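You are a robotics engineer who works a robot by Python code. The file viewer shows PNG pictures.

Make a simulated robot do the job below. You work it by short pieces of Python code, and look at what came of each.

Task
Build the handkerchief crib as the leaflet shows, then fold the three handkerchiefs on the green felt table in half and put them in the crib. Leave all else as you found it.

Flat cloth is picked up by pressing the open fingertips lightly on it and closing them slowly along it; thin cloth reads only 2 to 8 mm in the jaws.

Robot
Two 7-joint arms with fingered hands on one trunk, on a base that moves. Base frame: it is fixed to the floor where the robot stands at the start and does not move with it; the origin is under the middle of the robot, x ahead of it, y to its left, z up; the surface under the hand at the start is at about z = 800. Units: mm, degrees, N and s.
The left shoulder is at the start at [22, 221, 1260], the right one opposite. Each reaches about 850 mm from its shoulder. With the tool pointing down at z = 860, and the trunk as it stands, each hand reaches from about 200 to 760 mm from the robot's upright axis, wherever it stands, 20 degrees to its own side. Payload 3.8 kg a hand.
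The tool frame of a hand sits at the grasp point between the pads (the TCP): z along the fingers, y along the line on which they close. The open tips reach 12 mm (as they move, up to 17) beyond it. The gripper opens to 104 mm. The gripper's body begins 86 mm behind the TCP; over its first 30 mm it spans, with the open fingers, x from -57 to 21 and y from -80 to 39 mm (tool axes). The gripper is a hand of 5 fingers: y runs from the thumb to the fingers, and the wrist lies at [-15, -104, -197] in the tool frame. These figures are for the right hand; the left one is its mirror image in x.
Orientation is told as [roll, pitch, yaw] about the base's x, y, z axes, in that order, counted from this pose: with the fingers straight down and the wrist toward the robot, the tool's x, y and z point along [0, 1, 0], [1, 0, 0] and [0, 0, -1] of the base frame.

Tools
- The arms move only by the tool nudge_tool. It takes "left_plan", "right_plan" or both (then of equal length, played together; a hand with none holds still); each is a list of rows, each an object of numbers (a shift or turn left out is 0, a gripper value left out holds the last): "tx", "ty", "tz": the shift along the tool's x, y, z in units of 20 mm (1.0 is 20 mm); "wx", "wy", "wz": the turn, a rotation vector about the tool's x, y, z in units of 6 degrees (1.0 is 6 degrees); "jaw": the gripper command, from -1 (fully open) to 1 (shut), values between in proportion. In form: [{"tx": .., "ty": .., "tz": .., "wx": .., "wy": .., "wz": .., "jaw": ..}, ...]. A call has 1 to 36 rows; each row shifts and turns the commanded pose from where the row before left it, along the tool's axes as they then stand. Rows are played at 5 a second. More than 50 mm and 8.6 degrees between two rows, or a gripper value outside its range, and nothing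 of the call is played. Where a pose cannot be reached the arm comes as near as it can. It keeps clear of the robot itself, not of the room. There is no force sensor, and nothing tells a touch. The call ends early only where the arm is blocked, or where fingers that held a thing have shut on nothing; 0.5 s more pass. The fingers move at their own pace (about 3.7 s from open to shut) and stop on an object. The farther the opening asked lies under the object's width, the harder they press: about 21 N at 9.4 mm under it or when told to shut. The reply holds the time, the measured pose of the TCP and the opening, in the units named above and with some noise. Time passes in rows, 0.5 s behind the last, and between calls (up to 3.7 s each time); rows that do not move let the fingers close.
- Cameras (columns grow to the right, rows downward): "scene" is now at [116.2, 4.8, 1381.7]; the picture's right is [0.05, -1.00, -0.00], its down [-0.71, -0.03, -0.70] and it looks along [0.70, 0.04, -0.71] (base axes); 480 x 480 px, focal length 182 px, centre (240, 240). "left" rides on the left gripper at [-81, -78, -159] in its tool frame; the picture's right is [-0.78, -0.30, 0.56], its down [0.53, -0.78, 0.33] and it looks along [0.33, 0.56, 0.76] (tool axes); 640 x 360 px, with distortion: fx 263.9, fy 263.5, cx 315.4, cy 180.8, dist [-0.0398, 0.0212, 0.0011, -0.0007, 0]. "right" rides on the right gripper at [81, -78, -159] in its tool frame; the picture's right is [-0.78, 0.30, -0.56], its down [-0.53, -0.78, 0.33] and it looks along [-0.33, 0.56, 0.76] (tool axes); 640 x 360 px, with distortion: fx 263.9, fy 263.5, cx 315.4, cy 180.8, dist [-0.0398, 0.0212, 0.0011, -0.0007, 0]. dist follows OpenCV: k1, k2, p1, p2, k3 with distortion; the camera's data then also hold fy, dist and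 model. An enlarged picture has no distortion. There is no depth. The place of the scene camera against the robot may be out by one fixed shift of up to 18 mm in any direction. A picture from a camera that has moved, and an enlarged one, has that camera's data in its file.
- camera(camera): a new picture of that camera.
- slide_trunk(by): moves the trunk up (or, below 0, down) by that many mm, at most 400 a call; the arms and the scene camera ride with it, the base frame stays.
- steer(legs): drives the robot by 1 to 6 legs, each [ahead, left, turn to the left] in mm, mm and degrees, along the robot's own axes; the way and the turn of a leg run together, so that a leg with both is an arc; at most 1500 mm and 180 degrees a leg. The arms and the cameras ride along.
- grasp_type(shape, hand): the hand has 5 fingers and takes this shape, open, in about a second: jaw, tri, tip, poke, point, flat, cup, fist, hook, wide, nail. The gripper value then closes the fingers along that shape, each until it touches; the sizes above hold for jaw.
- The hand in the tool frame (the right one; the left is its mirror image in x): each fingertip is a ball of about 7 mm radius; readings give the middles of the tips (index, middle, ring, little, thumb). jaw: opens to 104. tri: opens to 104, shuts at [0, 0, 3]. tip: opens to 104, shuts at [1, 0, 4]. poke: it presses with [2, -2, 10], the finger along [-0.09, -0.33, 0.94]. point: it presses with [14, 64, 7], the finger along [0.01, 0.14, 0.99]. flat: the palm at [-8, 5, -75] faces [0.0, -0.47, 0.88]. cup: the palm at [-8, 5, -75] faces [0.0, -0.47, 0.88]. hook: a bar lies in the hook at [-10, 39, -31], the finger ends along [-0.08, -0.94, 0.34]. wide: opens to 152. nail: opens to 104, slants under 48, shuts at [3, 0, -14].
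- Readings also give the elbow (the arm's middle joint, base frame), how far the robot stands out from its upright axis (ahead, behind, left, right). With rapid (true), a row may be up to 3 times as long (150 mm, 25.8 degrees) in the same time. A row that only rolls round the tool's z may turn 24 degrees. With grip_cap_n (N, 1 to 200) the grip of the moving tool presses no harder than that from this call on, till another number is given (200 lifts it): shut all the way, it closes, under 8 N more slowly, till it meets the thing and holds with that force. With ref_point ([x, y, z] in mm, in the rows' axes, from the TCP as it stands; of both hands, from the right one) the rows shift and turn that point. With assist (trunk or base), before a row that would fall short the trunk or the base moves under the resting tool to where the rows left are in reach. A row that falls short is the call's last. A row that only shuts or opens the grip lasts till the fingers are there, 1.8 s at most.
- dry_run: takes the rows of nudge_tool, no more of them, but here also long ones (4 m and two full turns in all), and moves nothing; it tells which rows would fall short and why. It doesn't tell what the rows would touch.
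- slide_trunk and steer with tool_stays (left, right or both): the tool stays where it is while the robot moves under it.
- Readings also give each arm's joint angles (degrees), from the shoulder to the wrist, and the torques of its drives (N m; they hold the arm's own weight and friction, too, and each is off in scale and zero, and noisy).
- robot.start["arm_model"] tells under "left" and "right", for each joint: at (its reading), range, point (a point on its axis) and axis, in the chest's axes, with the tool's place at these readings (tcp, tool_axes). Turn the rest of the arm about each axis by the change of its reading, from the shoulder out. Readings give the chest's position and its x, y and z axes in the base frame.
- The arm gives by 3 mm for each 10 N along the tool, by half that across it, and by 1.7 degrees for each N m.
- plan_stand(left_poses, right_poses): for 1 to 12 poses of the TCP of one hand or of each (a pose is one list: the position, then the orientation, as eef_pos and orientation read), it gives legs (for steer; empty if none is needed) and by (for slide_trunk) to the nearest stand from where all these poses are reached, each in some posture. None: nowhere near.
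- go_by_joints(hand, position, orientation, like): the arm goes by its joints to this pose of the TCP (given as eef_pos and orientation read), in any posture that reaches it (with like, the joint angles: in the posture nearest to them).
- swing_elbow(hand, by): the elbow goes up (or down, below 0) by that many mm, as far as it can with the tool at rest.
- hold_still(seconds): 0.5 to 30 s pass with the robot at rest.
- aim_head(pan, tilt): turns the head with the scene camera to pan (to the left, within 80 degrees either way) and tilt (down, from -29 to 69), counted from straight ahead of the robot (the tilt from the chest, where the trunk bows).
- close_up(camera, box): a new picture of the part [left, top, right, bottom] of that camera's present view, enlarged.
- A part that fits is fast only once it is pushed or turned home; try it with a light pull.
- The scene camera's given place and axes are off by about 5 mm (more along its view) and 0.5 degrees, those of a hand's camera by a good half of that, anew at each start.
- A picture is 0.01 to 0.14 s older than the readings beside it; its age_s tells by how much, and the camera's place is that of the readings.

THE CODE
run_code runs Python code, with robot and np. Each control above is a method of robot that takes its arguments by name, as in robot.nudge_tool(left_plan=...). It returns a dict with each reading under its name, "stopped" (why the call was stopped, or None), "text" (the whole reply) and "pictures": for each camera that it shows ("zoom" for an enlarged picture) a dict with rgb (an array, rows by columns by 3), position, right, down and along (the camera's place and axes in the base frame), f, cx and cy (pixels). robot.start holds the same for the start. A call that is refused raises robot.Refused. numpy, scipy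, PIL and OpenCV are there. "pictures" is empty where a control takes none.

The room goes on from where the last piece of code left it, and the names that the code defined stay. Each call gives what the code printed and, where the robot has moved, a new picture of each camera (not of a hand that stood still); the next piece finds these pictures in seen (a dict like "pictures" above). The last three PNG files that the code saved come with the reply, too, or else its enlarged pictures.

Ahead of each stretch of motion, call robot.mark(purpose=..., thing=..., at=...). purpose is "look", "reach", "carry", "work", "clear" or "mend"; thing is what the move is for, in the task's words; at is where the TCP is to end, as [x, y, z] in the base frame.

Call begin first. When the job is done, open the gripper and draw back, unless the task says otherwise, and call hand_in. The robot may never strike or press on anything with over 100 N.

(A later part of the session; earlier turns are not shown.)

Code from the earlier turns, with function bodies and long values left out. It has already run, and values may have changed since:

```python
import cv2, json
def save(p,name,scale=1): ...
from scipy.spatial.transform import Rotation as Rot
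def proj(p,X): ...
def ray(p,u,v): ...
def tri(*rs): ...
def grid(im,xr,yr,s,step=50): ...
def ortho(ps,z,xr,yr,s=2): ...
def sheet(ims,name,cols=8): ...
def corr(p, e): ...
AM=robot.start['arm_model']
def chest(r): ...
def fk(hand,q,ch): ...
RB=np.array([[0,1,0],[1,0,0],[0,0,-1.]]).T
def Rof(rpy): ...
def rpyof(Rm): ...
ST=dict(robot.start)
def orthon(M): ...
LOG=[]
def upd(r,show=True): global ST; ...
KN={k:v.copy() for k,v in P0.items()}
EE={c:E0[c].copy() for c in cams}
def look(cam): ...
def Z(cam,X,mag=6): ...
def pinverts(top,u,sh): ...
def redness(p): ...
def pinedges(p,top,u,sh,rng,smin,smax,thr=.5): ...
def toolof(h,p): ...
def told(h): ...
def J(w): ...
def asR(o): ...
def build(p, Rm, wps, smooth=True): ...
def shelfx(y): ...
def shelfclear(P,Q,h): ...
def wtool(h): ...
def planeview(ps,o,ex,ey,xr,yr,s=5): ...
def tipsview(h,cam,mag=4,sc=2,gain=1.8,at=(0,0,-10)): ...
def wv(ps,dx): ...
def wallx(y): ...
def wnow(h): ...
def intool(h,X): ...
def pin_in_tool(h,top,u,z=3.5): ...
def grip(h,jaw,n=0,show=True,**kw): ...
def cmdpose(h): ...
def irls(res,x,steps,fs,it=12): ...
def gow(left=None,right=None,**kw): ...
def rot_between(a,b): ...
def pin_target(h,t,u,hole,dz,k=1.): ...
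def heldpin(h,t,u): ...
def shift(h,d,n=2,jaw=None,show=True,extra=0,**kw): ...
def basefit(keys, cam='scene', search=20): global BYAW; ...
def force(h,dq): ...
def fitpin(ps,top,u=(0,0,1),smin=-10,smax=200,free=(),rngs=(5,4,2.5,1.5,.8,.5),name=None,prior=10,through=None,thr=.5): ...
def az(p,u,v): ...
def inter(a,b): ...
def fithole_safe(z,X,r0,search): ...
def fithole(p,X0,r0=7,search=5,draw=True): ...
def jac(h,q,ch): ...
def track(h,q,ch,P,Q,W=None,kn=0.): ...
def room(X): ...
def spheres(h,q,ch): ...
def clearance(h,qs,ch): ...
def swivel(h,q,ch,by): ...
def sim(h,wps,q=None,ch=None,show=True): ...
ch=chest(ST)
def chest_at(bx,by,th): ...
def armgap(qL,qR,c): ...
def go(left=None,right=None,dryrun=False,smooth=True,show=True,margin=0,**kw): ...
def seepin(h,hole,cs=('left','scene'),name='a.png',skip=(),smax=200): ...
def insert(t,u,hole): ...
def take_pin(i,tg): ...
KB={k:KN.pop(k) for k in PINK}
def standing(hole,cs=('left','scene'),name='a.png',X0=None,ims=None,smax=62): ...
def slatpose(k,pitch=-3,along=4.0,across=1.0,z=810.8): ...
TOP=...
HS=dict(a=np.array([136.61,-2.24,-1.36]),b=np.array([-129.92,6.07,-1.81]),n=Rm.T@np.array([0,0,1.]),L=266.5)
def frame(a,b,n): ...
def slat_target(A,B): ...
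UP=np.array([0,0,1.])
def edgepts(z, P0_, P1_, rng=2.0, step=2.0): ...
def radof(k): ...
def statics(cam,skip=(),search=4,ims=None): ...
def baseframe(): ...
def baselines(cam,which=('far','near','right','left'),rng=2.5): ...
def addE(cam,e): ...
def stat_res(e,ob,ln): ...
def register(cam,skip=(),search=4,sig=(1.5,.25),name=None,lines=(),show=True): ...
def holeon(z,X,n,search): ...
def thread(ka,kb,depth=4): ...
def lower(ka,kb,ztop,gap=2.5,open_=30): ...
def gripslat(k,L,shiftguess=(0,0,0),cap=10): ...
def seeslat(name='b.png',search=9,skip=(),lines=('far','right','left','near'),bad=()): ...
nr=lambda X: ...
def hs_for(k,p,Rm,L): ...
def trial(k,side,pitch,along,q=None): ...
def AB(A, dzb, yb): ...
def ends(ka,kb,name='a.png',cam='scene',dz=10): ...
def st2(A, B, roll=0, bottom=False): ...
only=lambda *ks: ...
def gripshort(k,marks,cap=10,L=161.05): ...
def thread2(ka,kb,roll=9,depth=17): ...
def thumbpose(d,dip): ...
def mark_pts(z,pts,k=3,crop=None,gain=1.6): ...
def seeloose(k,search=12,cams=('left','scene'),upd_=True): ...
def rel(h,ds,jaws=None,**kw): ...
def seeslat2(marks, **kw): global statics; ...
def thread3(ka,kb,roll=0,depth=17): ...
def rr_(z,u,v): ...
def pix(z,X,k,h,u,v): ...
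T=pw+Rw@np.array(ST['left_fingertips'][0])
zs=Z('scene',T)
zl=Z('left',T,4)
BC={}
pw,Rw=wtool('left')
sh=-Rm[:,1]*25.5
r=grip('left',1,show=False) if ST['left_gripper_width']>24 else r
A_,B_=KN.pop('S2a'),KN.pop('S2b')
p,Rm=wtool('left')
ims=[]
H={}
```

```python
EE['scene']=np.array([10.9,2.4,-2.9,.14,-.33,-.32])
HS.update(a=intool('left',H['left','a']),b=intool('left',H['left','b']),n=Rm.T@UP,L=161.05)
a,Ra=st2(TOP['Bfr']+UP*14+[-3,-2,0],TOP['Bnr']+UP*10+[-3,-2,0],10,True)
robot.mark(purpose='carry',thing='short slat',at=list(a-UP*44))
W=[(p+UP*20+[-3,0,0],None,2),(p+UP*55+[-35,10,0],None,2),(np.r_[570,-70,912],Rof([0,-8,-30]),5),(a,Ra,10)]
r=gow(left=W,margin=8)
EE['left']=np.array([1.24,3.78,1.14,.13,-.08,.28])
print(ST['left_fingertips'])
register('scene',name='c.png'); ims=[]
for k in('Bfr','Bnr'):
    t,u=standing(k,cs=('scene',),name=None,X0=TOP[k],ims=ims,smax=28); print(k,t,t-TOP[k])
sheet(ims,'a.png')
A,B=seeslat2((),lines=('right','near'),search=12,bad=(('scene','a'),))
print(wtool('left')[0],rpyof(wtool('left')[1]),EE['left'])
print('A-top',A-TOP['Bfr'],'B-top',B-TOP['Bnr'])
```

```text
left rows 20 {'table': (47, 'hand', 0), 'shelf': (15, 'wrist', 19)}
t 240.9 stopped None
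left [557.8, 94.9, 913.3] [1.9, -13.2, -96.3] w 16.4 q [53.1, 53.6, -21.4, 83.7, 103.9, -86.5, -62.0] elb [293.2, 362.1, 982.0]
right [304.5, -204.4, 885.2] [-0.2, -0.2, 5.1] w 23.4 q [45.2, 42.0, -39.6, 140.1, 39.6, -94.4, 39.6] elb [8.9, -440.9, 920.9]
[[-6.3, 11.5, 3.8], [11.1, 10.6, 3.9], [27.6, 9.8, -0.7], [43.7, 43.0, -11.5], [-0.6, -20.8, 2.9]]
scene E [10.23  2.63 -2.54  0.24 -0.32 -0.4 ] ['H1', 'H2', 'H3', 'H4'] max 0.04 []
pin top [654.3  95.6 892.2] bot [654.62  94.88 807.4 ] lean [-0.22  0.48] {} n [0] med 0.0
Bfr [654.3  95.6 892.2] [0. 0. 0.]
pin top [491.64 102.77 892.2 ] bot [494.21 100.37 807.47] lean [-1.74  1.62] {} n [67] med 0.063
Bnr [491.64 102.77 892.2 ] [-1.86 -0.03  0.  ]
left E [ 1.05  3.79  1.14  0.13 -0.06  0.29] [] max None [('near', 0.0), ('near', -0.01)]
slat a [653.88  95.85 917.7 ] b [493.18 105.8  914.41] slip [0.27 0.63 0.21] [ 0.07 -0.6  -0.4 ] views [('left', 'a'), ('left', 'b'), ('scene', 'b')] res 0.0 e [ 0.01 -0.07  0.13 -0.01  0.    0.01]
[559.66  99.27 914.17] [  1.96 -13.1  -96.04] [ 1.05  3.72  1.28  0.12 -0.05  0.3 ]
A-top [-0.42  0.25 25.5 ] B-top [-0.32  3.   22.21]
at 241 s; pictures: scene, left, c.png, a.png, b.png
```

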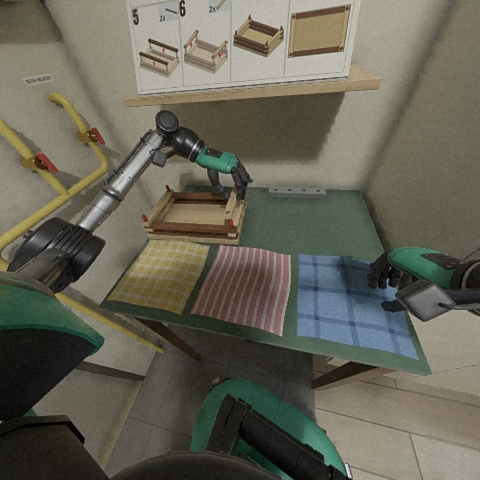

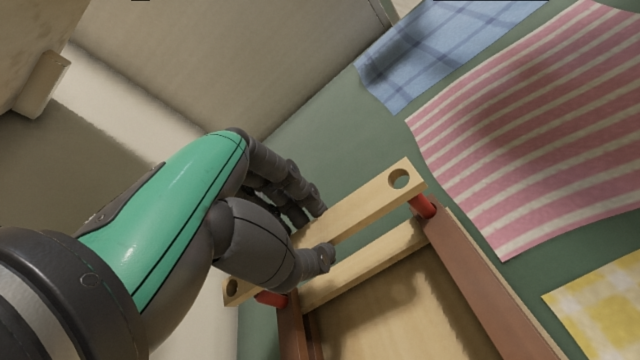

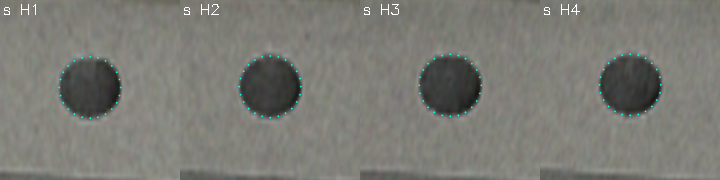

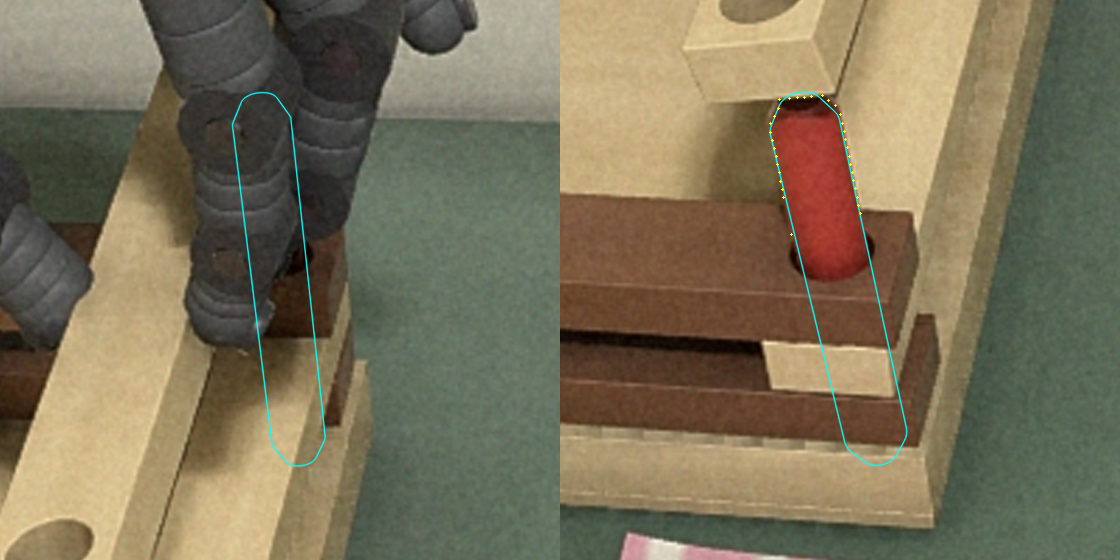

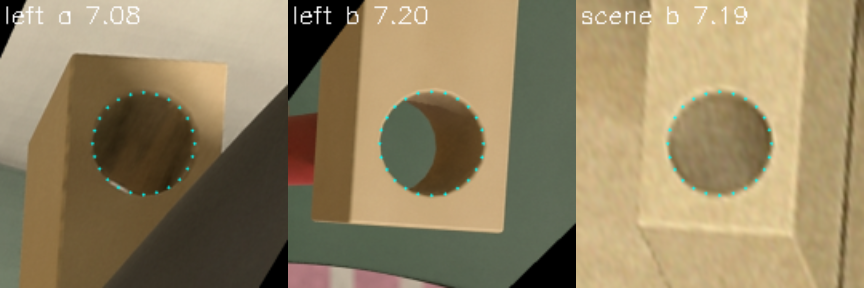

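```python
EE['scene']=np.array([10.9,2.4,-2.9,.14,-.33,-.32])
TOP['Bfr']=np.array([653.2,95.7,892.2]); TOP['Bnr']=np.array([493.8,102.8,892.2])
look('scene'); look('left'); ims=[]
for k in('Bfr','Bnr'):
    z=Z('left',TOP[k]-UP*18,6); im=np.clip(z['rgb']*1.6,0,255).astype(np.uint8).copy()
    for s in(.49,.75,.93):
        c=KB[k]+(TOP[k]-KB[k])*s
        for t in np.linspace(0,2*np.pi,40):
            u=proj(z,c+5*np.array([np.cos(t),np.sin(t),0])); cv2.circle(im,(int(u[0]),int(u[1])),1,(0,255,255),-1)
    ims.append(im)
save(np.vstack(ims),'a.png',1.5)
```

```text
at 241 s; pictures: a.png
```

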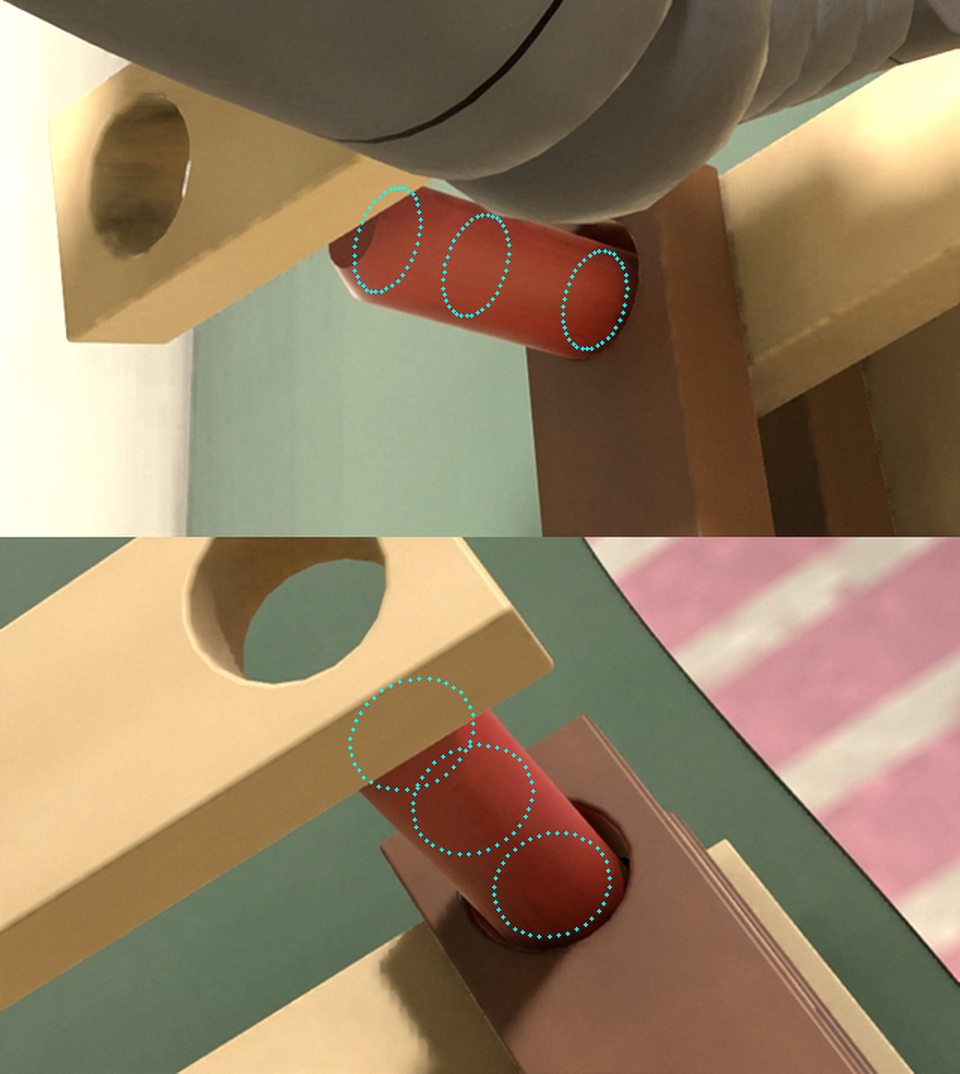

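```python
thread2('Bfr','Bnr',roll=8)
```

```text
left rows 6 {'shelf': (15, 'wrist', 0)}
t 242.5 stopped None
left [557.4, 93.7, 883.6] [0.2, -4.9, -95.1] w 16.4 q [55.9, 53.3, -28.1, 83.9, 97.8, -86.5, -58.8] elb [299.1, 357.1, 985.0]
right [304.5, -204.4, 885.2] [-0.2, -0.2, 5.1] w 23.4 q [45.2, 42.0, -39.6, 140.1, 39.6, -94.3, 39.6] elb [8.9, -440.9, 920.9]
yield [ 0.48  0.22 -0.6 ] 16.4
at 243 s; pictures: scene, left, a.png, b.png
```

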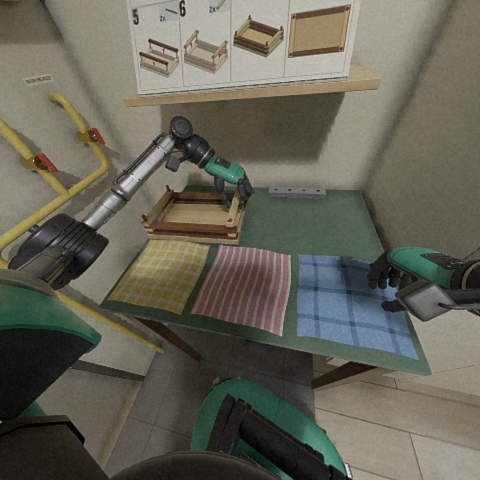

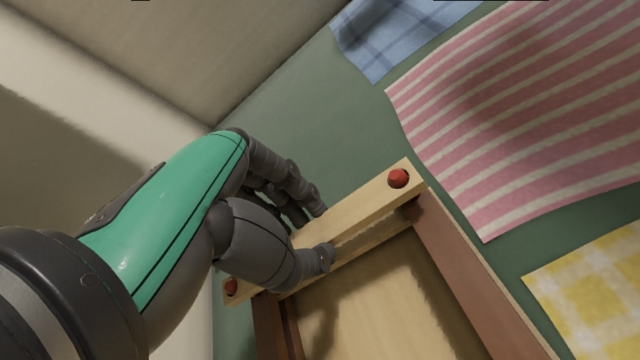

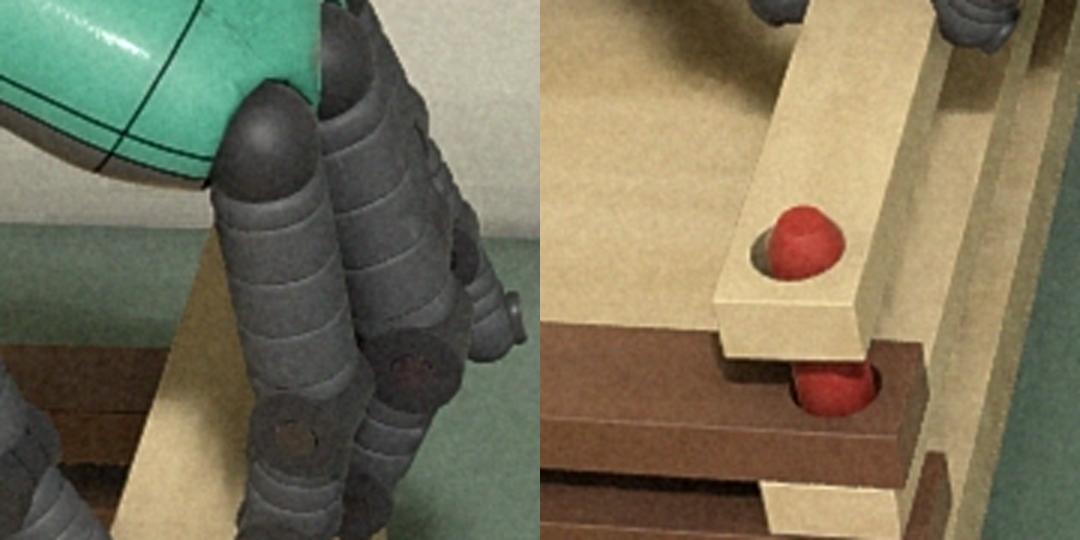

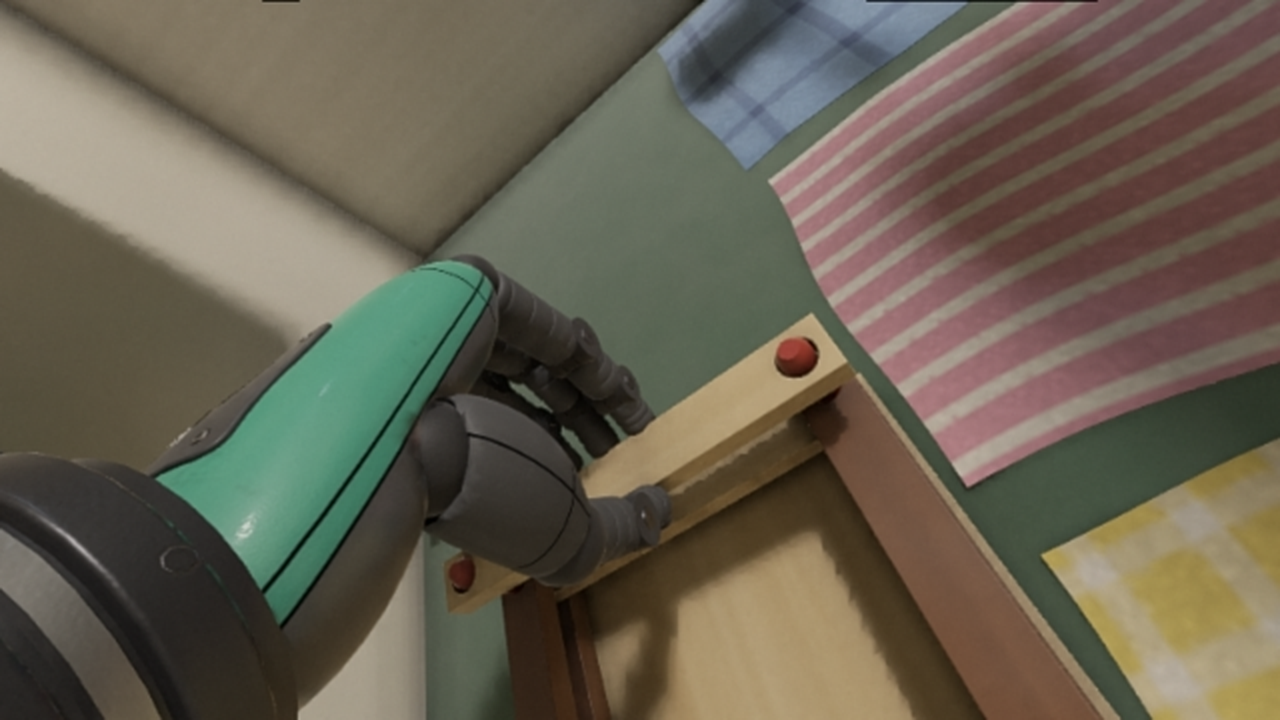

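```python
lower('Bfr','Bnr',870.2,gap=1.0,open_=33)
EE['scene']=np.array([10.6,2.75,-3.4,.13,-.38,-.35]); look('scene')
zz=[Z('scene',[360,y,802],3) for y in(290,60,-170)]
xr=(190,520); yr=(-320,430)
o=grid(ortho(zz,802.8,xr,yr,2),xr,yr,2,50); save(np.clip(o*1.3,0,255).astype(np.uint8),'b.png',1)
```

```text
yield [0.73 0.5  0.01] 16.4
31.2
at 245 s; pictures: scene, left, a.png, b.png
```

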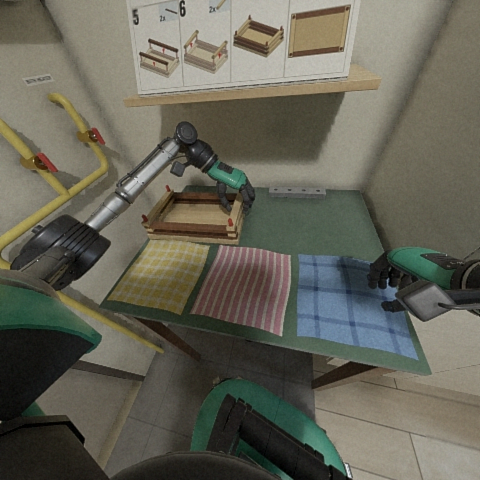

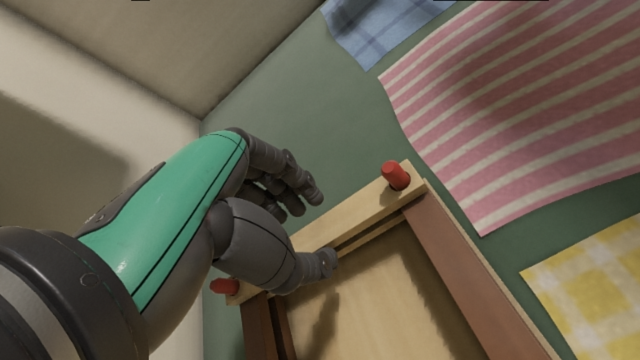

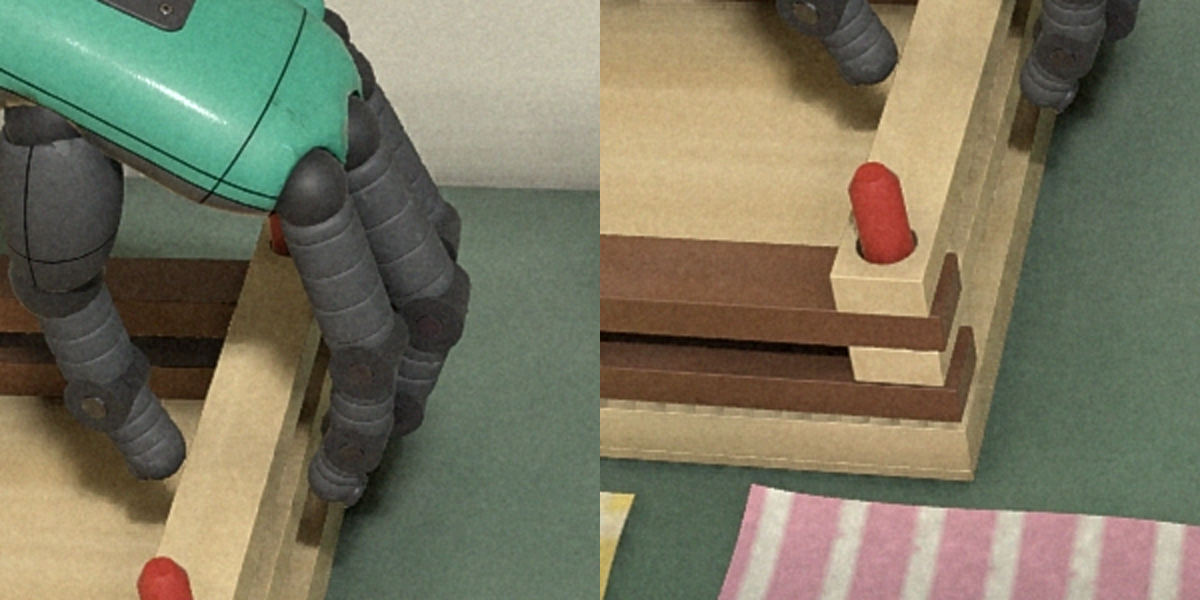

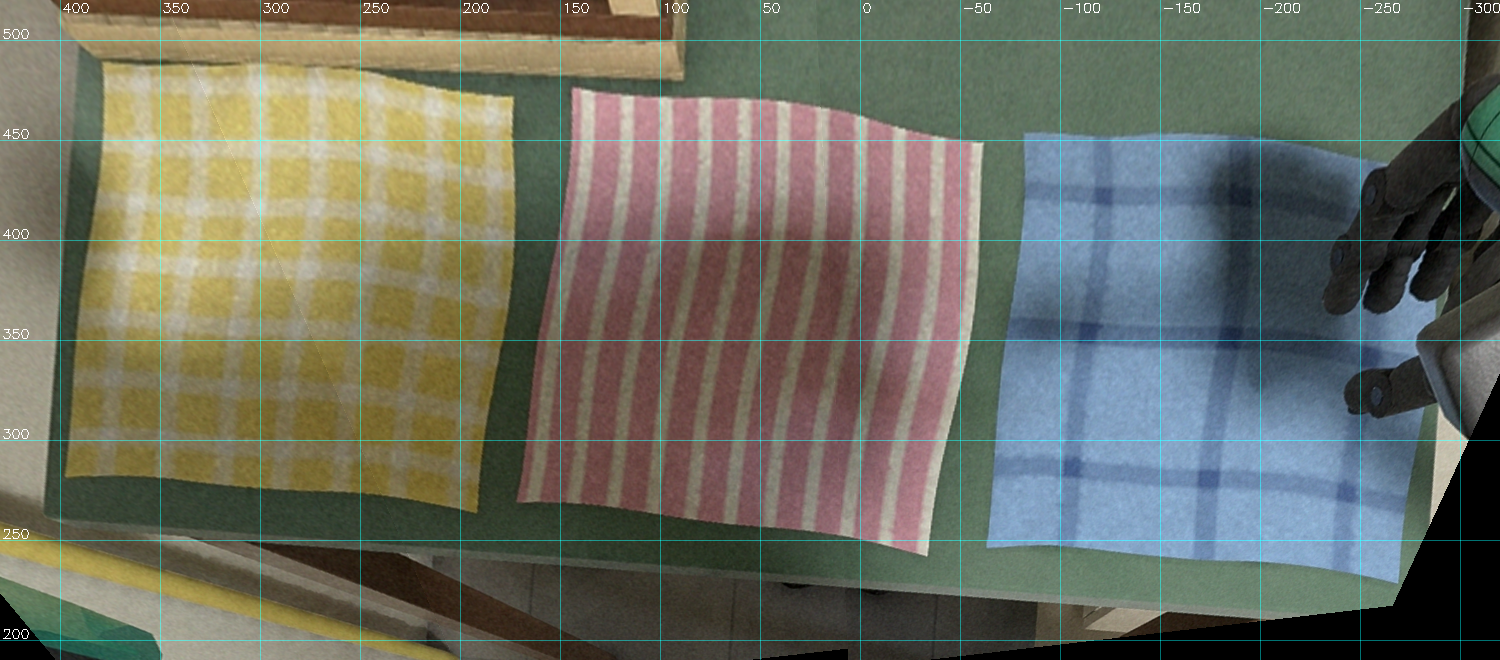

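```python
seen_=set()
for l in [robot.start]+LOG:
    if 'chest position' not in l: continue
    b=l['robot x, y, heading']; Rz=Rot.from_euler('z',-b[2],degrees=True).as_matrix(); c=Rz@(np.array(l['chest position'])-[b[0],b[1],0]); ax=np.array(l['chest axes'])
    k=int(round(c[2]/15))
    if k not in seen_: seen_.add(k); print(l['time'],b,c.round(),np.degrees(np.arcsin(ax[0][2])).round(1),l['trunk travel left (down, up)'],l['stands out'])
print(ch)
CL=dict(yellow=np.array([[489,379],[472,174],[282,397],[264,191.]]),pink=np.array([[476,144],[449,-61],[269,171],[243,-33.]]),blue=np.array([[454,-82],[436,-287],[247,-63],[229,-269.]]))
def ori(h,yaw=0,roll=0,inyaw=0,tilt=0):
    s=1 if h=='left' else -1
    E=lambda a,d:Rot.from_euler(a,d,degrees=True).as_matrix()
    return E('z',yaw)@E('y',tilt)@E('z',-s*inyaw)@E('x',-s*roll)@RB
def pickposes(c,half=84,roll=10,z=811):
    C=CL[c]; L=(C[0]+C[2])/2; R_=(C[1]+C[3])/2; m=(L+R_)/2; d=(L-R_)/np.linalg.norm(L-R_); yaw=np.degrees(np.arctan2(-d[0],d[1]))
    return {h:(np.r_[m+s*half*d,z],ori(h,yaw,roll)) for h,s in(('left',1),('right',-1))}
CC=np.mean([KB[k] for k in KB],0); exC=np.array([np.cos(np.radians(-2.2)),np.sin(np.radians(-2.2)),0]); eyC=np.cross(UP,exC)
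def cribposes(x,z,half=82,roll=5,inyaw=20,tilt=-20):
    return {h:(np.r_[(CC+exC*x+eyC*s*half)[:2],z],ori(h,-2.2,roll,inyaw,tilt)) for h,s in(('left',1),('right',-1))}
P=pickposes('pink'); print({h:(v[0],rpyof(v[1]),v[0]+v[1]@[-81*(1 if h=='left' else -1),-78,-159]) for h,v in P.items()})
```

```text
0.0 [2.9, 5.5, -0.2] [ -21.   -6. 1262.] -2.4 [-333.0, 124.0] [550.0, 320.0, 470.0, 540.0]
2.5 [2.8, 5.5, -0.2] [  23.   -5. 1107.] -11.2 [-183.0, 274.0] [540.0, 320.0, 450.0, 530.0]
(array([  26.3,   -0.2, 1107.5]), array([[ 0.98,  0.  ,  0.2 ],
       [-0.  ,  1.  , -0.  ],
       [-0.2 ,  0.  ,  0.98]]))
{'left': (array([370.04, 138.55, 811.  ]), array([-10.  ,   0.  ,  -7.38]), array([285.99,  96.85, 981.65])), 'right': (array([348.46, -28.05, 811.  ]), array([10.  ,  0.  , -7.38]), array([277.8 ,  33.7 , 981.65]))}
at 245 s; pictures: none, as the robot has not moved
```

```python
def chest_for(bx,by,th,tr):
    s=tr/-150; o=np.array([-21+44*s,-5.5,1262-155*s]); Rc=Rot.from_euler('y',2.4+8.8*s,degrees=True).as_matrix(); Rz=Rot.from_euler('z',th,degrees=True).as_matrix()
    return (Rz@o+[bx,by,0],Rz@Rc)
def up(P,dz): return {h:(v[0]+UP*dz,v[1]) for h,v in P.items()}
def evalstand(st,verbose=False):
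    c=chest_for(*st); out={}
    for h in('left','right'):
        q=np.array(robot.start[h+'_joint angles'],float); rg=np.array(AM[h]['range']); worst={}; err=0; jm=99
        for i,cl in enumerate(('pink','blue','yellow')):
            seq=[up(pickposes(cl),70),pickposes(cl),up(pickposes(cl),150),cribposes(70,965,tilt=-15),cribposes(-30,850,tilt=-25),cribposes(-100,930,tilt=-20)]
            for j,P in enumerate(seq):
                p,Rt,_,_=fk(h,q,c); rows,PP,QQ=build(p,orthon(Rt),[P[h]],False); qs=track(h,q,c,PP,QQ); q=qs[-1]; p,Rt,pts,_=fk(h,q,c)
                e=np.linalg.norm(p-P[h][0]); err=max(err,e); m=np.minimum(q-rg[:,0],rg[:,1]-q); jm=min(jm,m.min())
                cc=clearance(h,[q] if i+j==0 else qs,c)
                for k,v in cc.items():
                    if k=='table' and v[1]=='hand': continue
                    if k not in worst or v[0]<worst[k][0]: worst[k]=(v[0],v[1],cl[0]+str(j))
                if verbose: print(h,cl,j,q.round(),pts[3].round(),round(e,1),round(np.linalg.norm(pts[5]-pts[1])))
        out[h]=(round(err,1),round(jm),{k:v for k,v in worst.items() if v[0]<50})
    return out
for st in[(-52,9,-19.7,-150),(-52,9,-19.7,-50),(-52,9,0,-50),(-60,60,0,-60),(-60,100,0,-60),(-40,100,0,-20),(-60,100,-10,-60),(-60,60,10,-60)]:
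    print(st,evalstand(st))
```

```text
(-52, 9, -19.7, -150) {'left': (np.float64(77.4), 0, {'shelf': (20, 'flange', 'p3'), 'table': (7, 'elbow', 'b1')}), 'right': (np.float64(1061.0), 0, {'cupboard': (-32, 'wrist', 'p4'), 'shelf': (-42, 'flange', 'p3')})}
(-52, 9, -19.7, -50) {'left': (np.float64(34.9), 0, {'shelf': (20, 'flange', 'p3')}), 'right': (np.float64(1103.3), 0, {'shelf': (9, 'cam', 'p4')})}
(-52, 9, 0, -50) {'left': (np.float64(0.0), 10, {'shelf': (20, 'flange', 'p3')}), 'right': (np.float64(0.0), 3, {'cupboard': (-25, 'hand', 'b0'), 'shelf': (10, 'flange', 'p3')})}
(-60, 60, 0, -60) {'left': (np.float64(0.0), 12, {'shelf': (20, 'flange', 'p3'), 'leftwall': (26, 'elbow', 'p5')}), 'right': (np.float64(0.0), 7, {'cupboard': (-25, 'hand', 'b0'), 'shelf': (10, 'flange', 'p3')})}
(-60, 100, 0, -60) {'left': (np.float64(0.0), 7, {'shelf': (20, 'flange', 'p3'), 'leftwall': (-2, 'elbow', 'p5')}), 'right': (np.float64(0.0), 5, {'cupboard': (-25, 'hand', 'b0'), 'shelf': (10, 'flange', 'p3')})}
(-40, 100, 0, -20) {'left': (np.float64(0.0), 7, {'shelf': (20, 'flange', 'p3'), 'leftwall': (-5, 'elbow', 'p5')}), 'right': (np.float64(0.0), 5, {'cupboard': (-25, 'hand', 'b0'), 'shelf': (10, 'flange', 'p3')})}
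(-60, 100, -10, -60) {'left': (np.float64(0.0), 7, {'shelf': (20, 'flange', 'p3'), 'leftwall': (-25, 'elbow', 'p5')}), 'right': (np.float64(0.0), 4, {'cupboard': (-25, 'hand', 'b0'), 'shelf': (10, 'flange', 'p3')})}
(-60, 60, 10, -60) {'left': (np.float64(0.0), 6, {'shelf': (20, 'flange', 'p3')}), 'right': (np.float64(243.7), 0, {'cupboard': (-25, 'hand', 'b0'), 'shelf': (-42, 'flange', 'b3')})}
at 245 s; pictures: none, as the robot has not moved
```

```python
print(evalstand((-52,45,0,-55),True))
pr,Rr=wnow('right'); pl_,Rl=wnow('left')
Xc=pl_+Rl@[-81,-78,-159]; z=Z('scene',Xc,6)
pts=[(Xc,(255,0,0))]+[(Xc+Rl@np.array(d),c) for d,c in(([-25,0,0],(0,255,0)),([0,-25,0],(0,255,255)),([0,0,-25],(255,255,0)))]
a=mark_pts(z,pts,3,(Xc,300),1.6)
Xc=pr+Rr@[81,-78,-159]; z=Z('scene',Xc,3)
pts=[(Xc,(255,0,0))]+[(Xc+Rr@np.array(d),c) for d,c in(([25,0,0],(0,255,0)),([0,-25,0],(0,255,255)),([0,0,-25],(255,255,0)))]
b=mark_pts(z,pts,2,None,1.6); save(a,'a.png',1); save(b,'b.png',1)
```

```text
left pink 0 [ 20.  41. -35. 129.  25. -77.  47.] [ 64. 439. 983.] 0.0 323
left pink 1 [ 15.  40. -38. 121.  19. -66.  47.] [ 43. 435. 973.] 0.0 357
left pink 2 [ 29.  39. -31. 134.  33. -90.  48.] [101. 433. 995.] 0.0 300
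left pink 3 [ 57.  32. -28.  65.  57. -56. -18.] [ 199.  405. 1065.] 0.0 555
left pink 4 [ 22.  43. -21.  91.  54. -32. -14.] [ 71. 454. 999.] 0.0 479
left pink 5 [ 12.  56.  -9. 113.  54. -45.   2.] [  30.  499. 1037.] 0.0 394
left blue 0 [ 25.  -3. -54. 107.  -8. -90.  53.] [ 98. 224. 934.] 0.0 417
left blue 1 [ 22.   0. -56. 100. -10. -79.  56.] [ 80. 238. 926.] 0.0 444
left blue 2 [  32.   -8.  -51.  111.   -6. -102.   49.] [125. 197. 953.] 0.0 400
left blue 3 [ 54.  24. -13.  65.  46. -62. -23.] [ 203.  373. 1043.] 0.0 555
left blue 4 [ 18.  29.  -5.  91.  50. -43. -27.] [ 66. 399. 956.] 0.0 479
left blue 5 [ 10.  35.   3. 113.  49. -60. -13.] [ 31. 431. 968.] 0.0 394
left yellow 0 [ -4.  36.  16. 119.  48. -75.   5.] [-28. 439. 969.] 0.0 367
left yellow 1 [ -7.  32.  12. 112.  45. -65.  -1.] [-42. 422. 958.] 0.0 397
left yellow 2 [  3.  41.  19. 123.  54. -86.  11.] [  2. 459. 986.] 0.0 347
left yellow 3 [ 54.  26. -16.  65.  48. -61. -22.] [ 202.  380. 1047.] 0.0 555
left yellow 4 [ 18.  31.  -8.  91.  51. -41. -25.] [ 66. 410. 963.] 0.0 479
left yellow 5 [ 10.  39.   1. 113.  50. -57. -10.] [ 30. 445. 978.] 0.0 394
right pink 0 [ 34.  42. -56. 132.  14. -87.  77.] [ 108. -358. 1003.] 0.0 310
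right pink 1 [ 29.  42. -61. 124.   7. -77.  79.] [  89. -357.  991.] 0.0 345
right pink 2 [  42.   39.  -50.  137.   24. -100.   75.] [ 140. -347. 1017.] 0.0 286
right pink 3 [ 75.  -6. -60.  46.  27. -51.  33.] [ 257. -125. 1112.] 0.0 594
right pink 4 [ 53.   6. -70.  75.  -6. -52.  60.] [ 205. -186. 1010.] 0.0 528
right pink 5 [ 54.  10. -67.  97.   4. -73.  55.] [ 209. -208. 1016.] 0.0 454
right blue 0 [ 22.  99. -46. 134.  37. -36.  77.] [  -4. -473. 1231.] 0.0 299
right blue 1 [ 18.  89. -51. 126.  24. -35.  81.] [   7. -473. 1176.] 0.0 335
right blue 2 [ 26. 110. -38. 139.  58. -36.  69.] [ -26. -462. 1289.] 0.0 274
right blue 3 [ 74.  -7. -57.  46.  25. -52.  32.] [ 255. -123. 1108.] 0.0 594
right blue 4 [ 51.   6. -67.  75.  -7. -52.  57.] [ 199. -183. 1003.] 0.0 528
right blue 5 [ 52.   9. -65.  97.   2. -73.  52.] [ 202. -203. 1007.] 0.0 454
right yellow 0 [ 40.  -4. -64.  96.  -2. -94.  74.] [ 158. -134.  971.] 0.0 460
right yellow 1 [ 37.  -2. -68.  89.  -5. -84.  77.] [ 143. -142.  958.] 0.0 485
right yellow 2 [  46.   -8.  -60.  100.    1. -104.   70.] [ 179. -115.  994.] 0.0 445
right yellow 3 [ 71.  -9. -50.  46.  19. -53.  29.] [ 250. -115. 1099.] 0.0 594
right yellow 4 [ 46.   3. -61.  75. -10. -51.  51.] [ 184. -172.  988.] 0.0 528
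right yellow 5 [ 46.   6. -59.  97.  -2. -73.  46.] [ 183. -188.  987.] 0.0 454
{'left': (np.float64(0.0), 10, {'shelf': (20, 'flange', 'p3'), 'leftwall': (34, 'elbow', 'p5')}), 'right': (np.float64(0.0), 5, {'cupboard': (-25, 'hand', 'b0'), 'shelf': (10, 'flange', 'p3')})}
at 245 s; pictures: a.png, b.png
```

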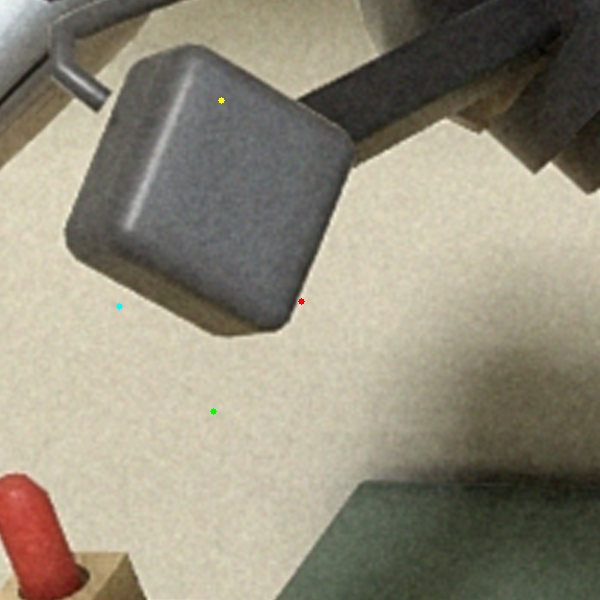

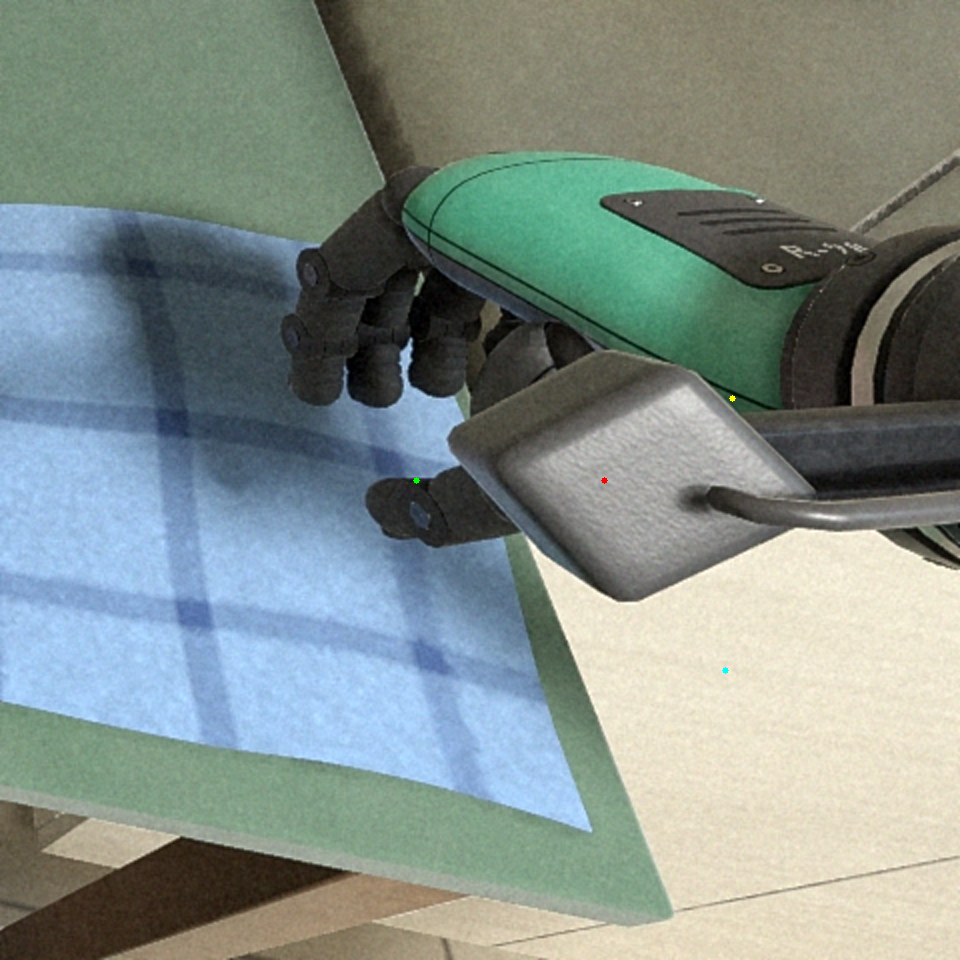

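```python
P=pickposes('pink')
robot.mark(purpose='reach',thing='pink handkerchief',at=list(P['left'][0]))
p0,R0=wnow('left')
W=[(p0+UP*30,None,2),(np.r_[530,50,912],Rof([-3,-3,-70]),4),(np.r_[400,-5,880],ori('left',-27,10),7)]
gow(left=W,dryrun=True)
```

```text
left rows 14 {'shelf': (12, 'wrist', 2)}
every row is in reach
left fingertips at the last pose, as now bent (base frame): [[416.0, -27.0, 875.0], [424.0, -12.0, 873.0], [433.0, 3.0, 874.0], [457.0, 10.0, 884.0], [376.0, 1.0, 876.0]]
at 245 s; pictures: scene
```

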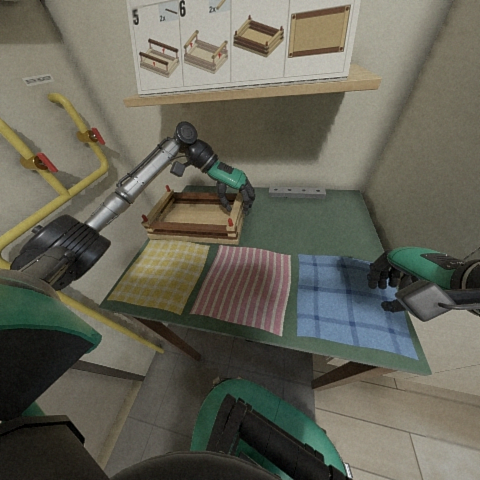

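```python
W=[(p0+UP*30+[-2,0,0],Rof([0,-8,-93]),2),(np.r_[528,45,912],Rof([-3,-7,-70]),4),(np.r_[400,-15,880],ori('left',-27,10),7)]
r=gow(left=W,margin=8)
r=upd(robot.slide_trunk(by=95)); print(ST['chest position'],ST['stands out'],ST['robot x, y, heading'])
for h in('left','right'): print(h,clearance(h,[ST[h+'_joint angles']],chest(ST)))
```

```text
left rows 14 {'shelf': (22, 'wrist', 1)}
t 248.4 stopped None
left [399.0, -20.1, 878.6] [-10.0, 0.1, -27.2] w 30.4 q [42.3, 55.6, -35.2, 138.5, 45.1, -83.0, 56.4] elb [267.0, 373.9, 958.1]
right [304.5, -204.4, 885.3] [-0.2, -0.2, 5.1] w 23.4 q [45.2, 42.0, -39.6, 140.1, 39.6, -94.4, 39.6] elb [8.9, -440.9, 920.9]
t 250.2 stopped None
left [398.9, -19.7, 972.6] [-10.0, 0.2, -27.1] w 30.4 q [33.0, 47.3, -31.3, 131.7, 41.5, -84.9, 49.0] elb [235.0, 357.0, 1030.0]
right [304.4, -204.6, 978.7] [-0.2, 0.1, 5.1] w 23.4 q [37.2, 37.7, -37.4, 133.6, 37.5, -93.1, 33.6] elb [-13.0, -414.9, 1011.0]
[-59.7, 11.5, 1206.2] [500.0, 370.0, 500.0, 460.0] [-51.6, 9.0, -19.7]
left {'cupboard': (255, 'cam', 0), 'table': (167, 'elbow', 0), 'shelf': (142, 'hand', 0), 'leftwall': (160, 'elbow', 0), 'valve1': (249, 'elbow', 0), 'valve2': (406, 'elbow', 0)}
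right {'cupboard': (47, 'hand', 0), 'table': (210, 'hand', 0), 'shelf': (238, 'hand', 0), 'leftwall': (684, 'cam', 0), 'valve1': (699, 'cam', 0), 'valve2': (778, 'cam', 0)}
at 250 s; pictures: scene, right, left
```

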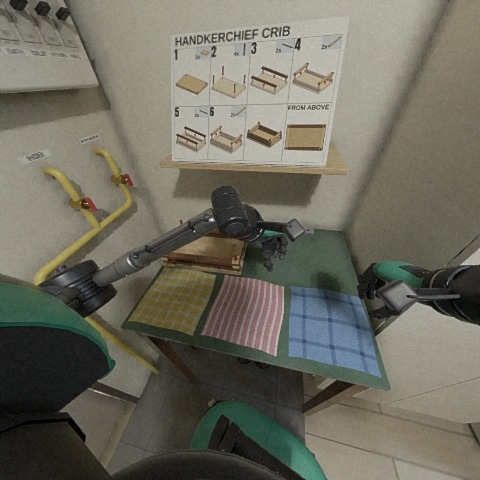

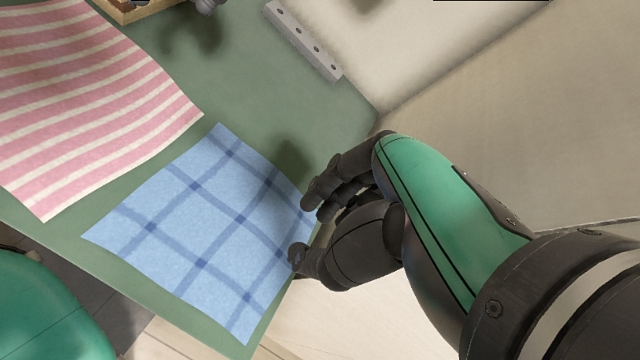

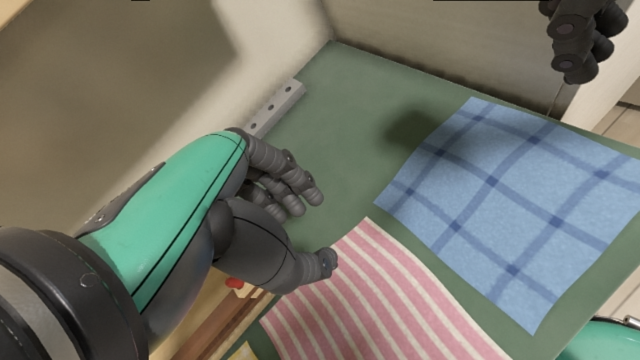

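```python
r=upd(robot.steer(legs=[[-6,35.5,19.7]])); print(ST['robot x, y, heading'],ST['chest position'])
r=upd(robot.aim_head(pan=10,tilt=52),False)
s=look('scene'); save(s['rgb'],'a.png',2)
```

```text
t 252.1 stopped None
left [383.0, 169.8, 973.4] [-10.0, 0.1, -7.6] w 30.4 q [33.1, 47.3, -31.2, 131.8, 41.5, -85.0, 49.0] elb [104.0, 469.9, 1030.0]
right [355.7, -36.0, 979.9] [-0.3, 0.0, 24.6] w 23.4 q [37.4, 37.7, -37.3, 133.6, 37.5, -93.2, 33.6] elb [127.9, -340.7, 1011.1]
[-55.0, 44.7, -0.4] [-59.6, 45.9, 1205.9]
at 253 s; pictures: scene, right, left, a.png
```

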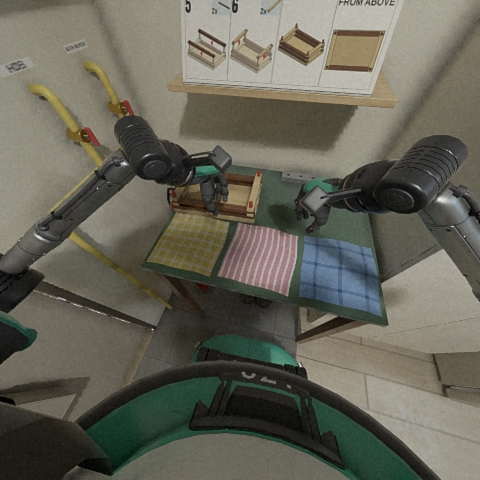

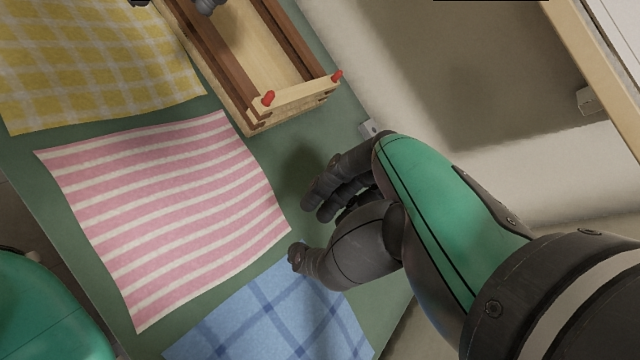

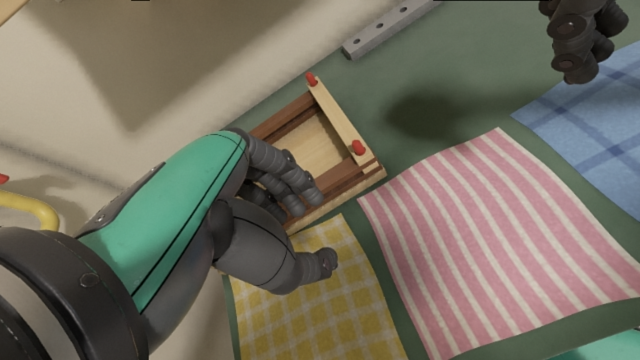

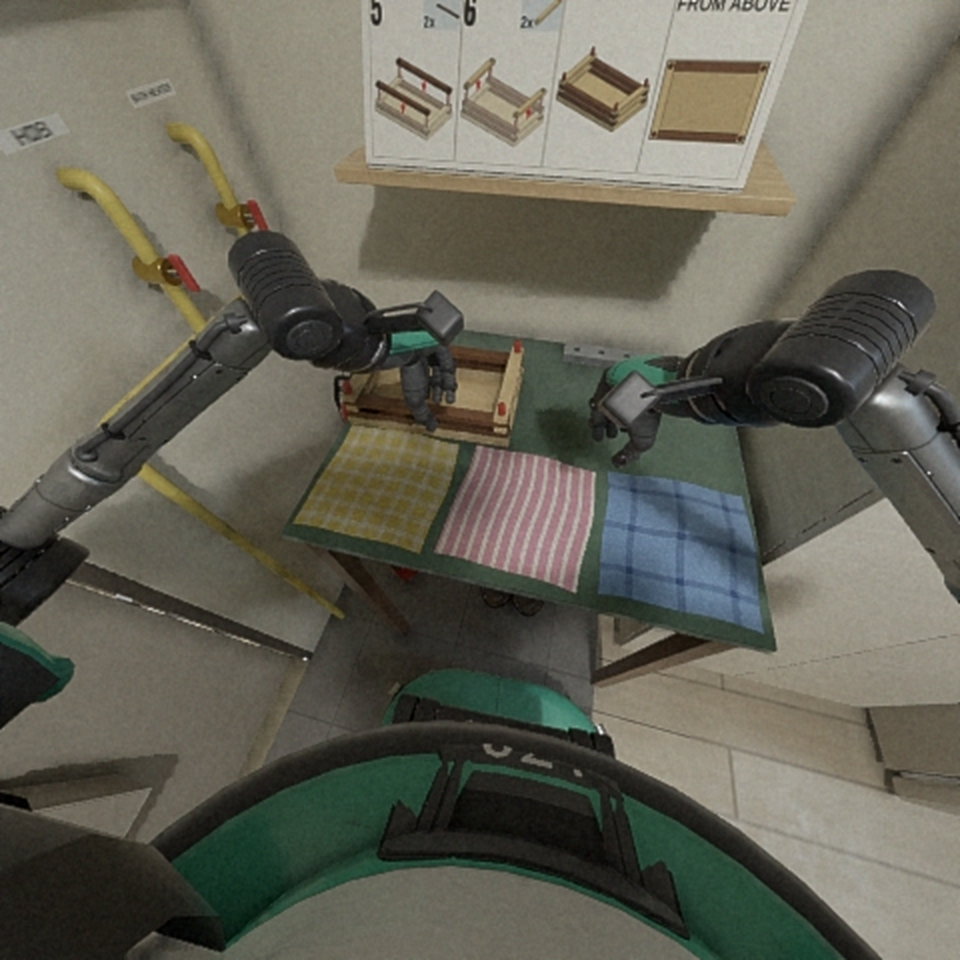

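```python
ZC=802.8
CN={'yFL':(488.5,378.5),'yFR':(471.5,173.5),'yNL':(282,397.5),'yNR':(263.5,191),'pFL':(476.5,144),'pFR':(448.7,-61.5),'pNL':(269,171.5),'pNR':(242,-34),'bFL':(454.1,-82),'bNL':(246.5,-63),'bNR':(228.5,-269.5),'bFR':(436,-287)}
def fitcorner(z,k,X,h=13,s=8):
    xr=(X[0]-h,X[0]+h); yr=(X[1]-h,X[1]+h); im=ortho([z],ZC,xr,yr,s); f=cv2.GaussianBlur(im.astype(np.float32),(0,0),1.5)
    if (im.sum(2)==0).mean()>.05: return None,im
    lg=np.log(f+8); g={'y':lg[...,0]-lg[...,2]*.3,'p':lg[...,0],'b':lg[...,2]}[k[0]]
    n=g.shape[0]; du=-1 if k[2]=='L' else 1; dv=-1 if k[1]=='F' else 1
    cin=np.median(g[int(n/2-dv*n*.38)-6:int(n/2-dv*n*.38)+6,int(n/2-du*n*.38)-6:int(n/2-du*n*.38)+6])
    m0=np.zeros_like(g,bool); c=int(n/2+du*n*.38); m0[int(n/2-dv*n*.2)-10:int(n/2-dv*n*.2)+10,c-6:c+6]=True; cout=np.median(g[m0])
    if cin-cout<.25: return None,im
    m=(g>cout+min((cin-cout)/2,.4)).astype(np.uint8); _,lab=cv2.connectedComponents(m); l=lab[int(n/2-dv*n*.38),int(n/2-du*n*.38)]
    if l==0: return None,im
    vv,uu=np.nonzero(lab==l); i=np.argmax(uu*du+vv*dv); u,v=uu[i]+du*1.5,vv[i]+dv*1.5
    if min(u,v,n-u,n-v)<10: return None,im
    im=im.copy(); cv2.circle(im,(int(u),int(v)),2,(255,0,0),-1)
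    return np.array([xr[1]-(v+.5)/s,yr[1]-(u+.5)/s,ZC]),im
def regc(cam,corners,holes=(),name=None,sig=(2.,.3),h=13):
    look(cam); ob=[]; ims=[]
    for k in corners:
        X=np.r_[CN[k],ZC]; z=Z(cam,X,4)
        if z is None: continue
        Xf,im=fitcorner(z,k,X,h); cv2.putText(im,cam[0]+' '+k,(2,14),0,.5,(255,255,255),1); ims.append(im)
        if Xf is not None: ob.append((k,z,proj(z,Xf),X))
    for k,z,uv in statics(cam,only(*holes),7): ob.append((k,z,uv,KN[k]))
    def f(e):
        o=[]
        for k,z,uv,X in ob:
            q=corr(z,e); o.append((proj(q,X)-uv)*np.linalg.norm(X-q['position'])/z['f']/.4)
        return np.concatenate(o+[e[:3]/sig[0],e[3:]/sig[1]])
    e,rr=irls(f,np.zeros(6),[.05]*3+[.01]*3,30); e,rr=irls(f,e,[.05]*3+[.01]*3,3); addE(cam,e)
    print(cam,'E',EE[cam],{o[0]:round(float(np.linalg.norm(rr[2*i:2*i+2])*.4),1) for i,o in enumerate(ob)})
    if name: sheet(ims,name)
regc('scene',list(CN),('H1','H2'),'a.png',sig=(5,.6)); regc('scene',list(CN),('H1','H2'),'a.png',sig=(5,.6))
EE['left']=np.array([1.5,1,0,.15,-.2,.4])
regc('left',['yFR','pFL','pFR','pNL','bFL'],('H1','H2','H3'),'b.png')
regc('right',['yFR','yNR','pFL','pFR','pNL','pNR','bNL'],(),'c.png')
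```

```text
scene E [12.92  3.62 -3.64  0.13 -0.28 -0.33] {'yFL': 0.7, 'yFR': 0.6, 'yNL': 0.4, 'yNR': 0.5, 'pFL': 0.3, 'pFR': 0.3, 'pNL': 0.1, 'pNR': 0.1, 'bFL': 0.8, 'bNL': 0.5, 'bNR': 0.5, 'bFR': 0.7, 'H1': 0.4, 'H2': 0.3}
scene E [12.92  3.57 -3.75  0.13 -0.29 -0.34] {'yFL': 0.6, 'yFR': 0.8, 'yNL': 0.6, 'yNR': 0.3, 'pFL': 0.1, 'pFR': 0.2, 'pNL': 0.2, 'pNR': 0.3, 'bFL': 0.8, 'bNL': 0.4, 'bNR': 0.5, 'bFR': 0.7, 'H1': 0.3, 'H2': 0.2}
left E [ 3.45  1.73 -0.39  0.17  0.13  0.18] {'yFR': 0.5, 'pFL': 0.2, 'pFR': 0.1, 'bFL': 0.6, 'H1': 0.1, 'H2': 0.2, 'H3': 0.3}
right E [-0.9  -0.42  1.24  0.33 -0.39 -0.21] {'yFR': 0.5, 'pFL': 0.1, 'pFR': 0.1, 'pNL': 0.6, 'pNR': 0.4}
at 253 s; pictures: a.png, b.png, c.png
```

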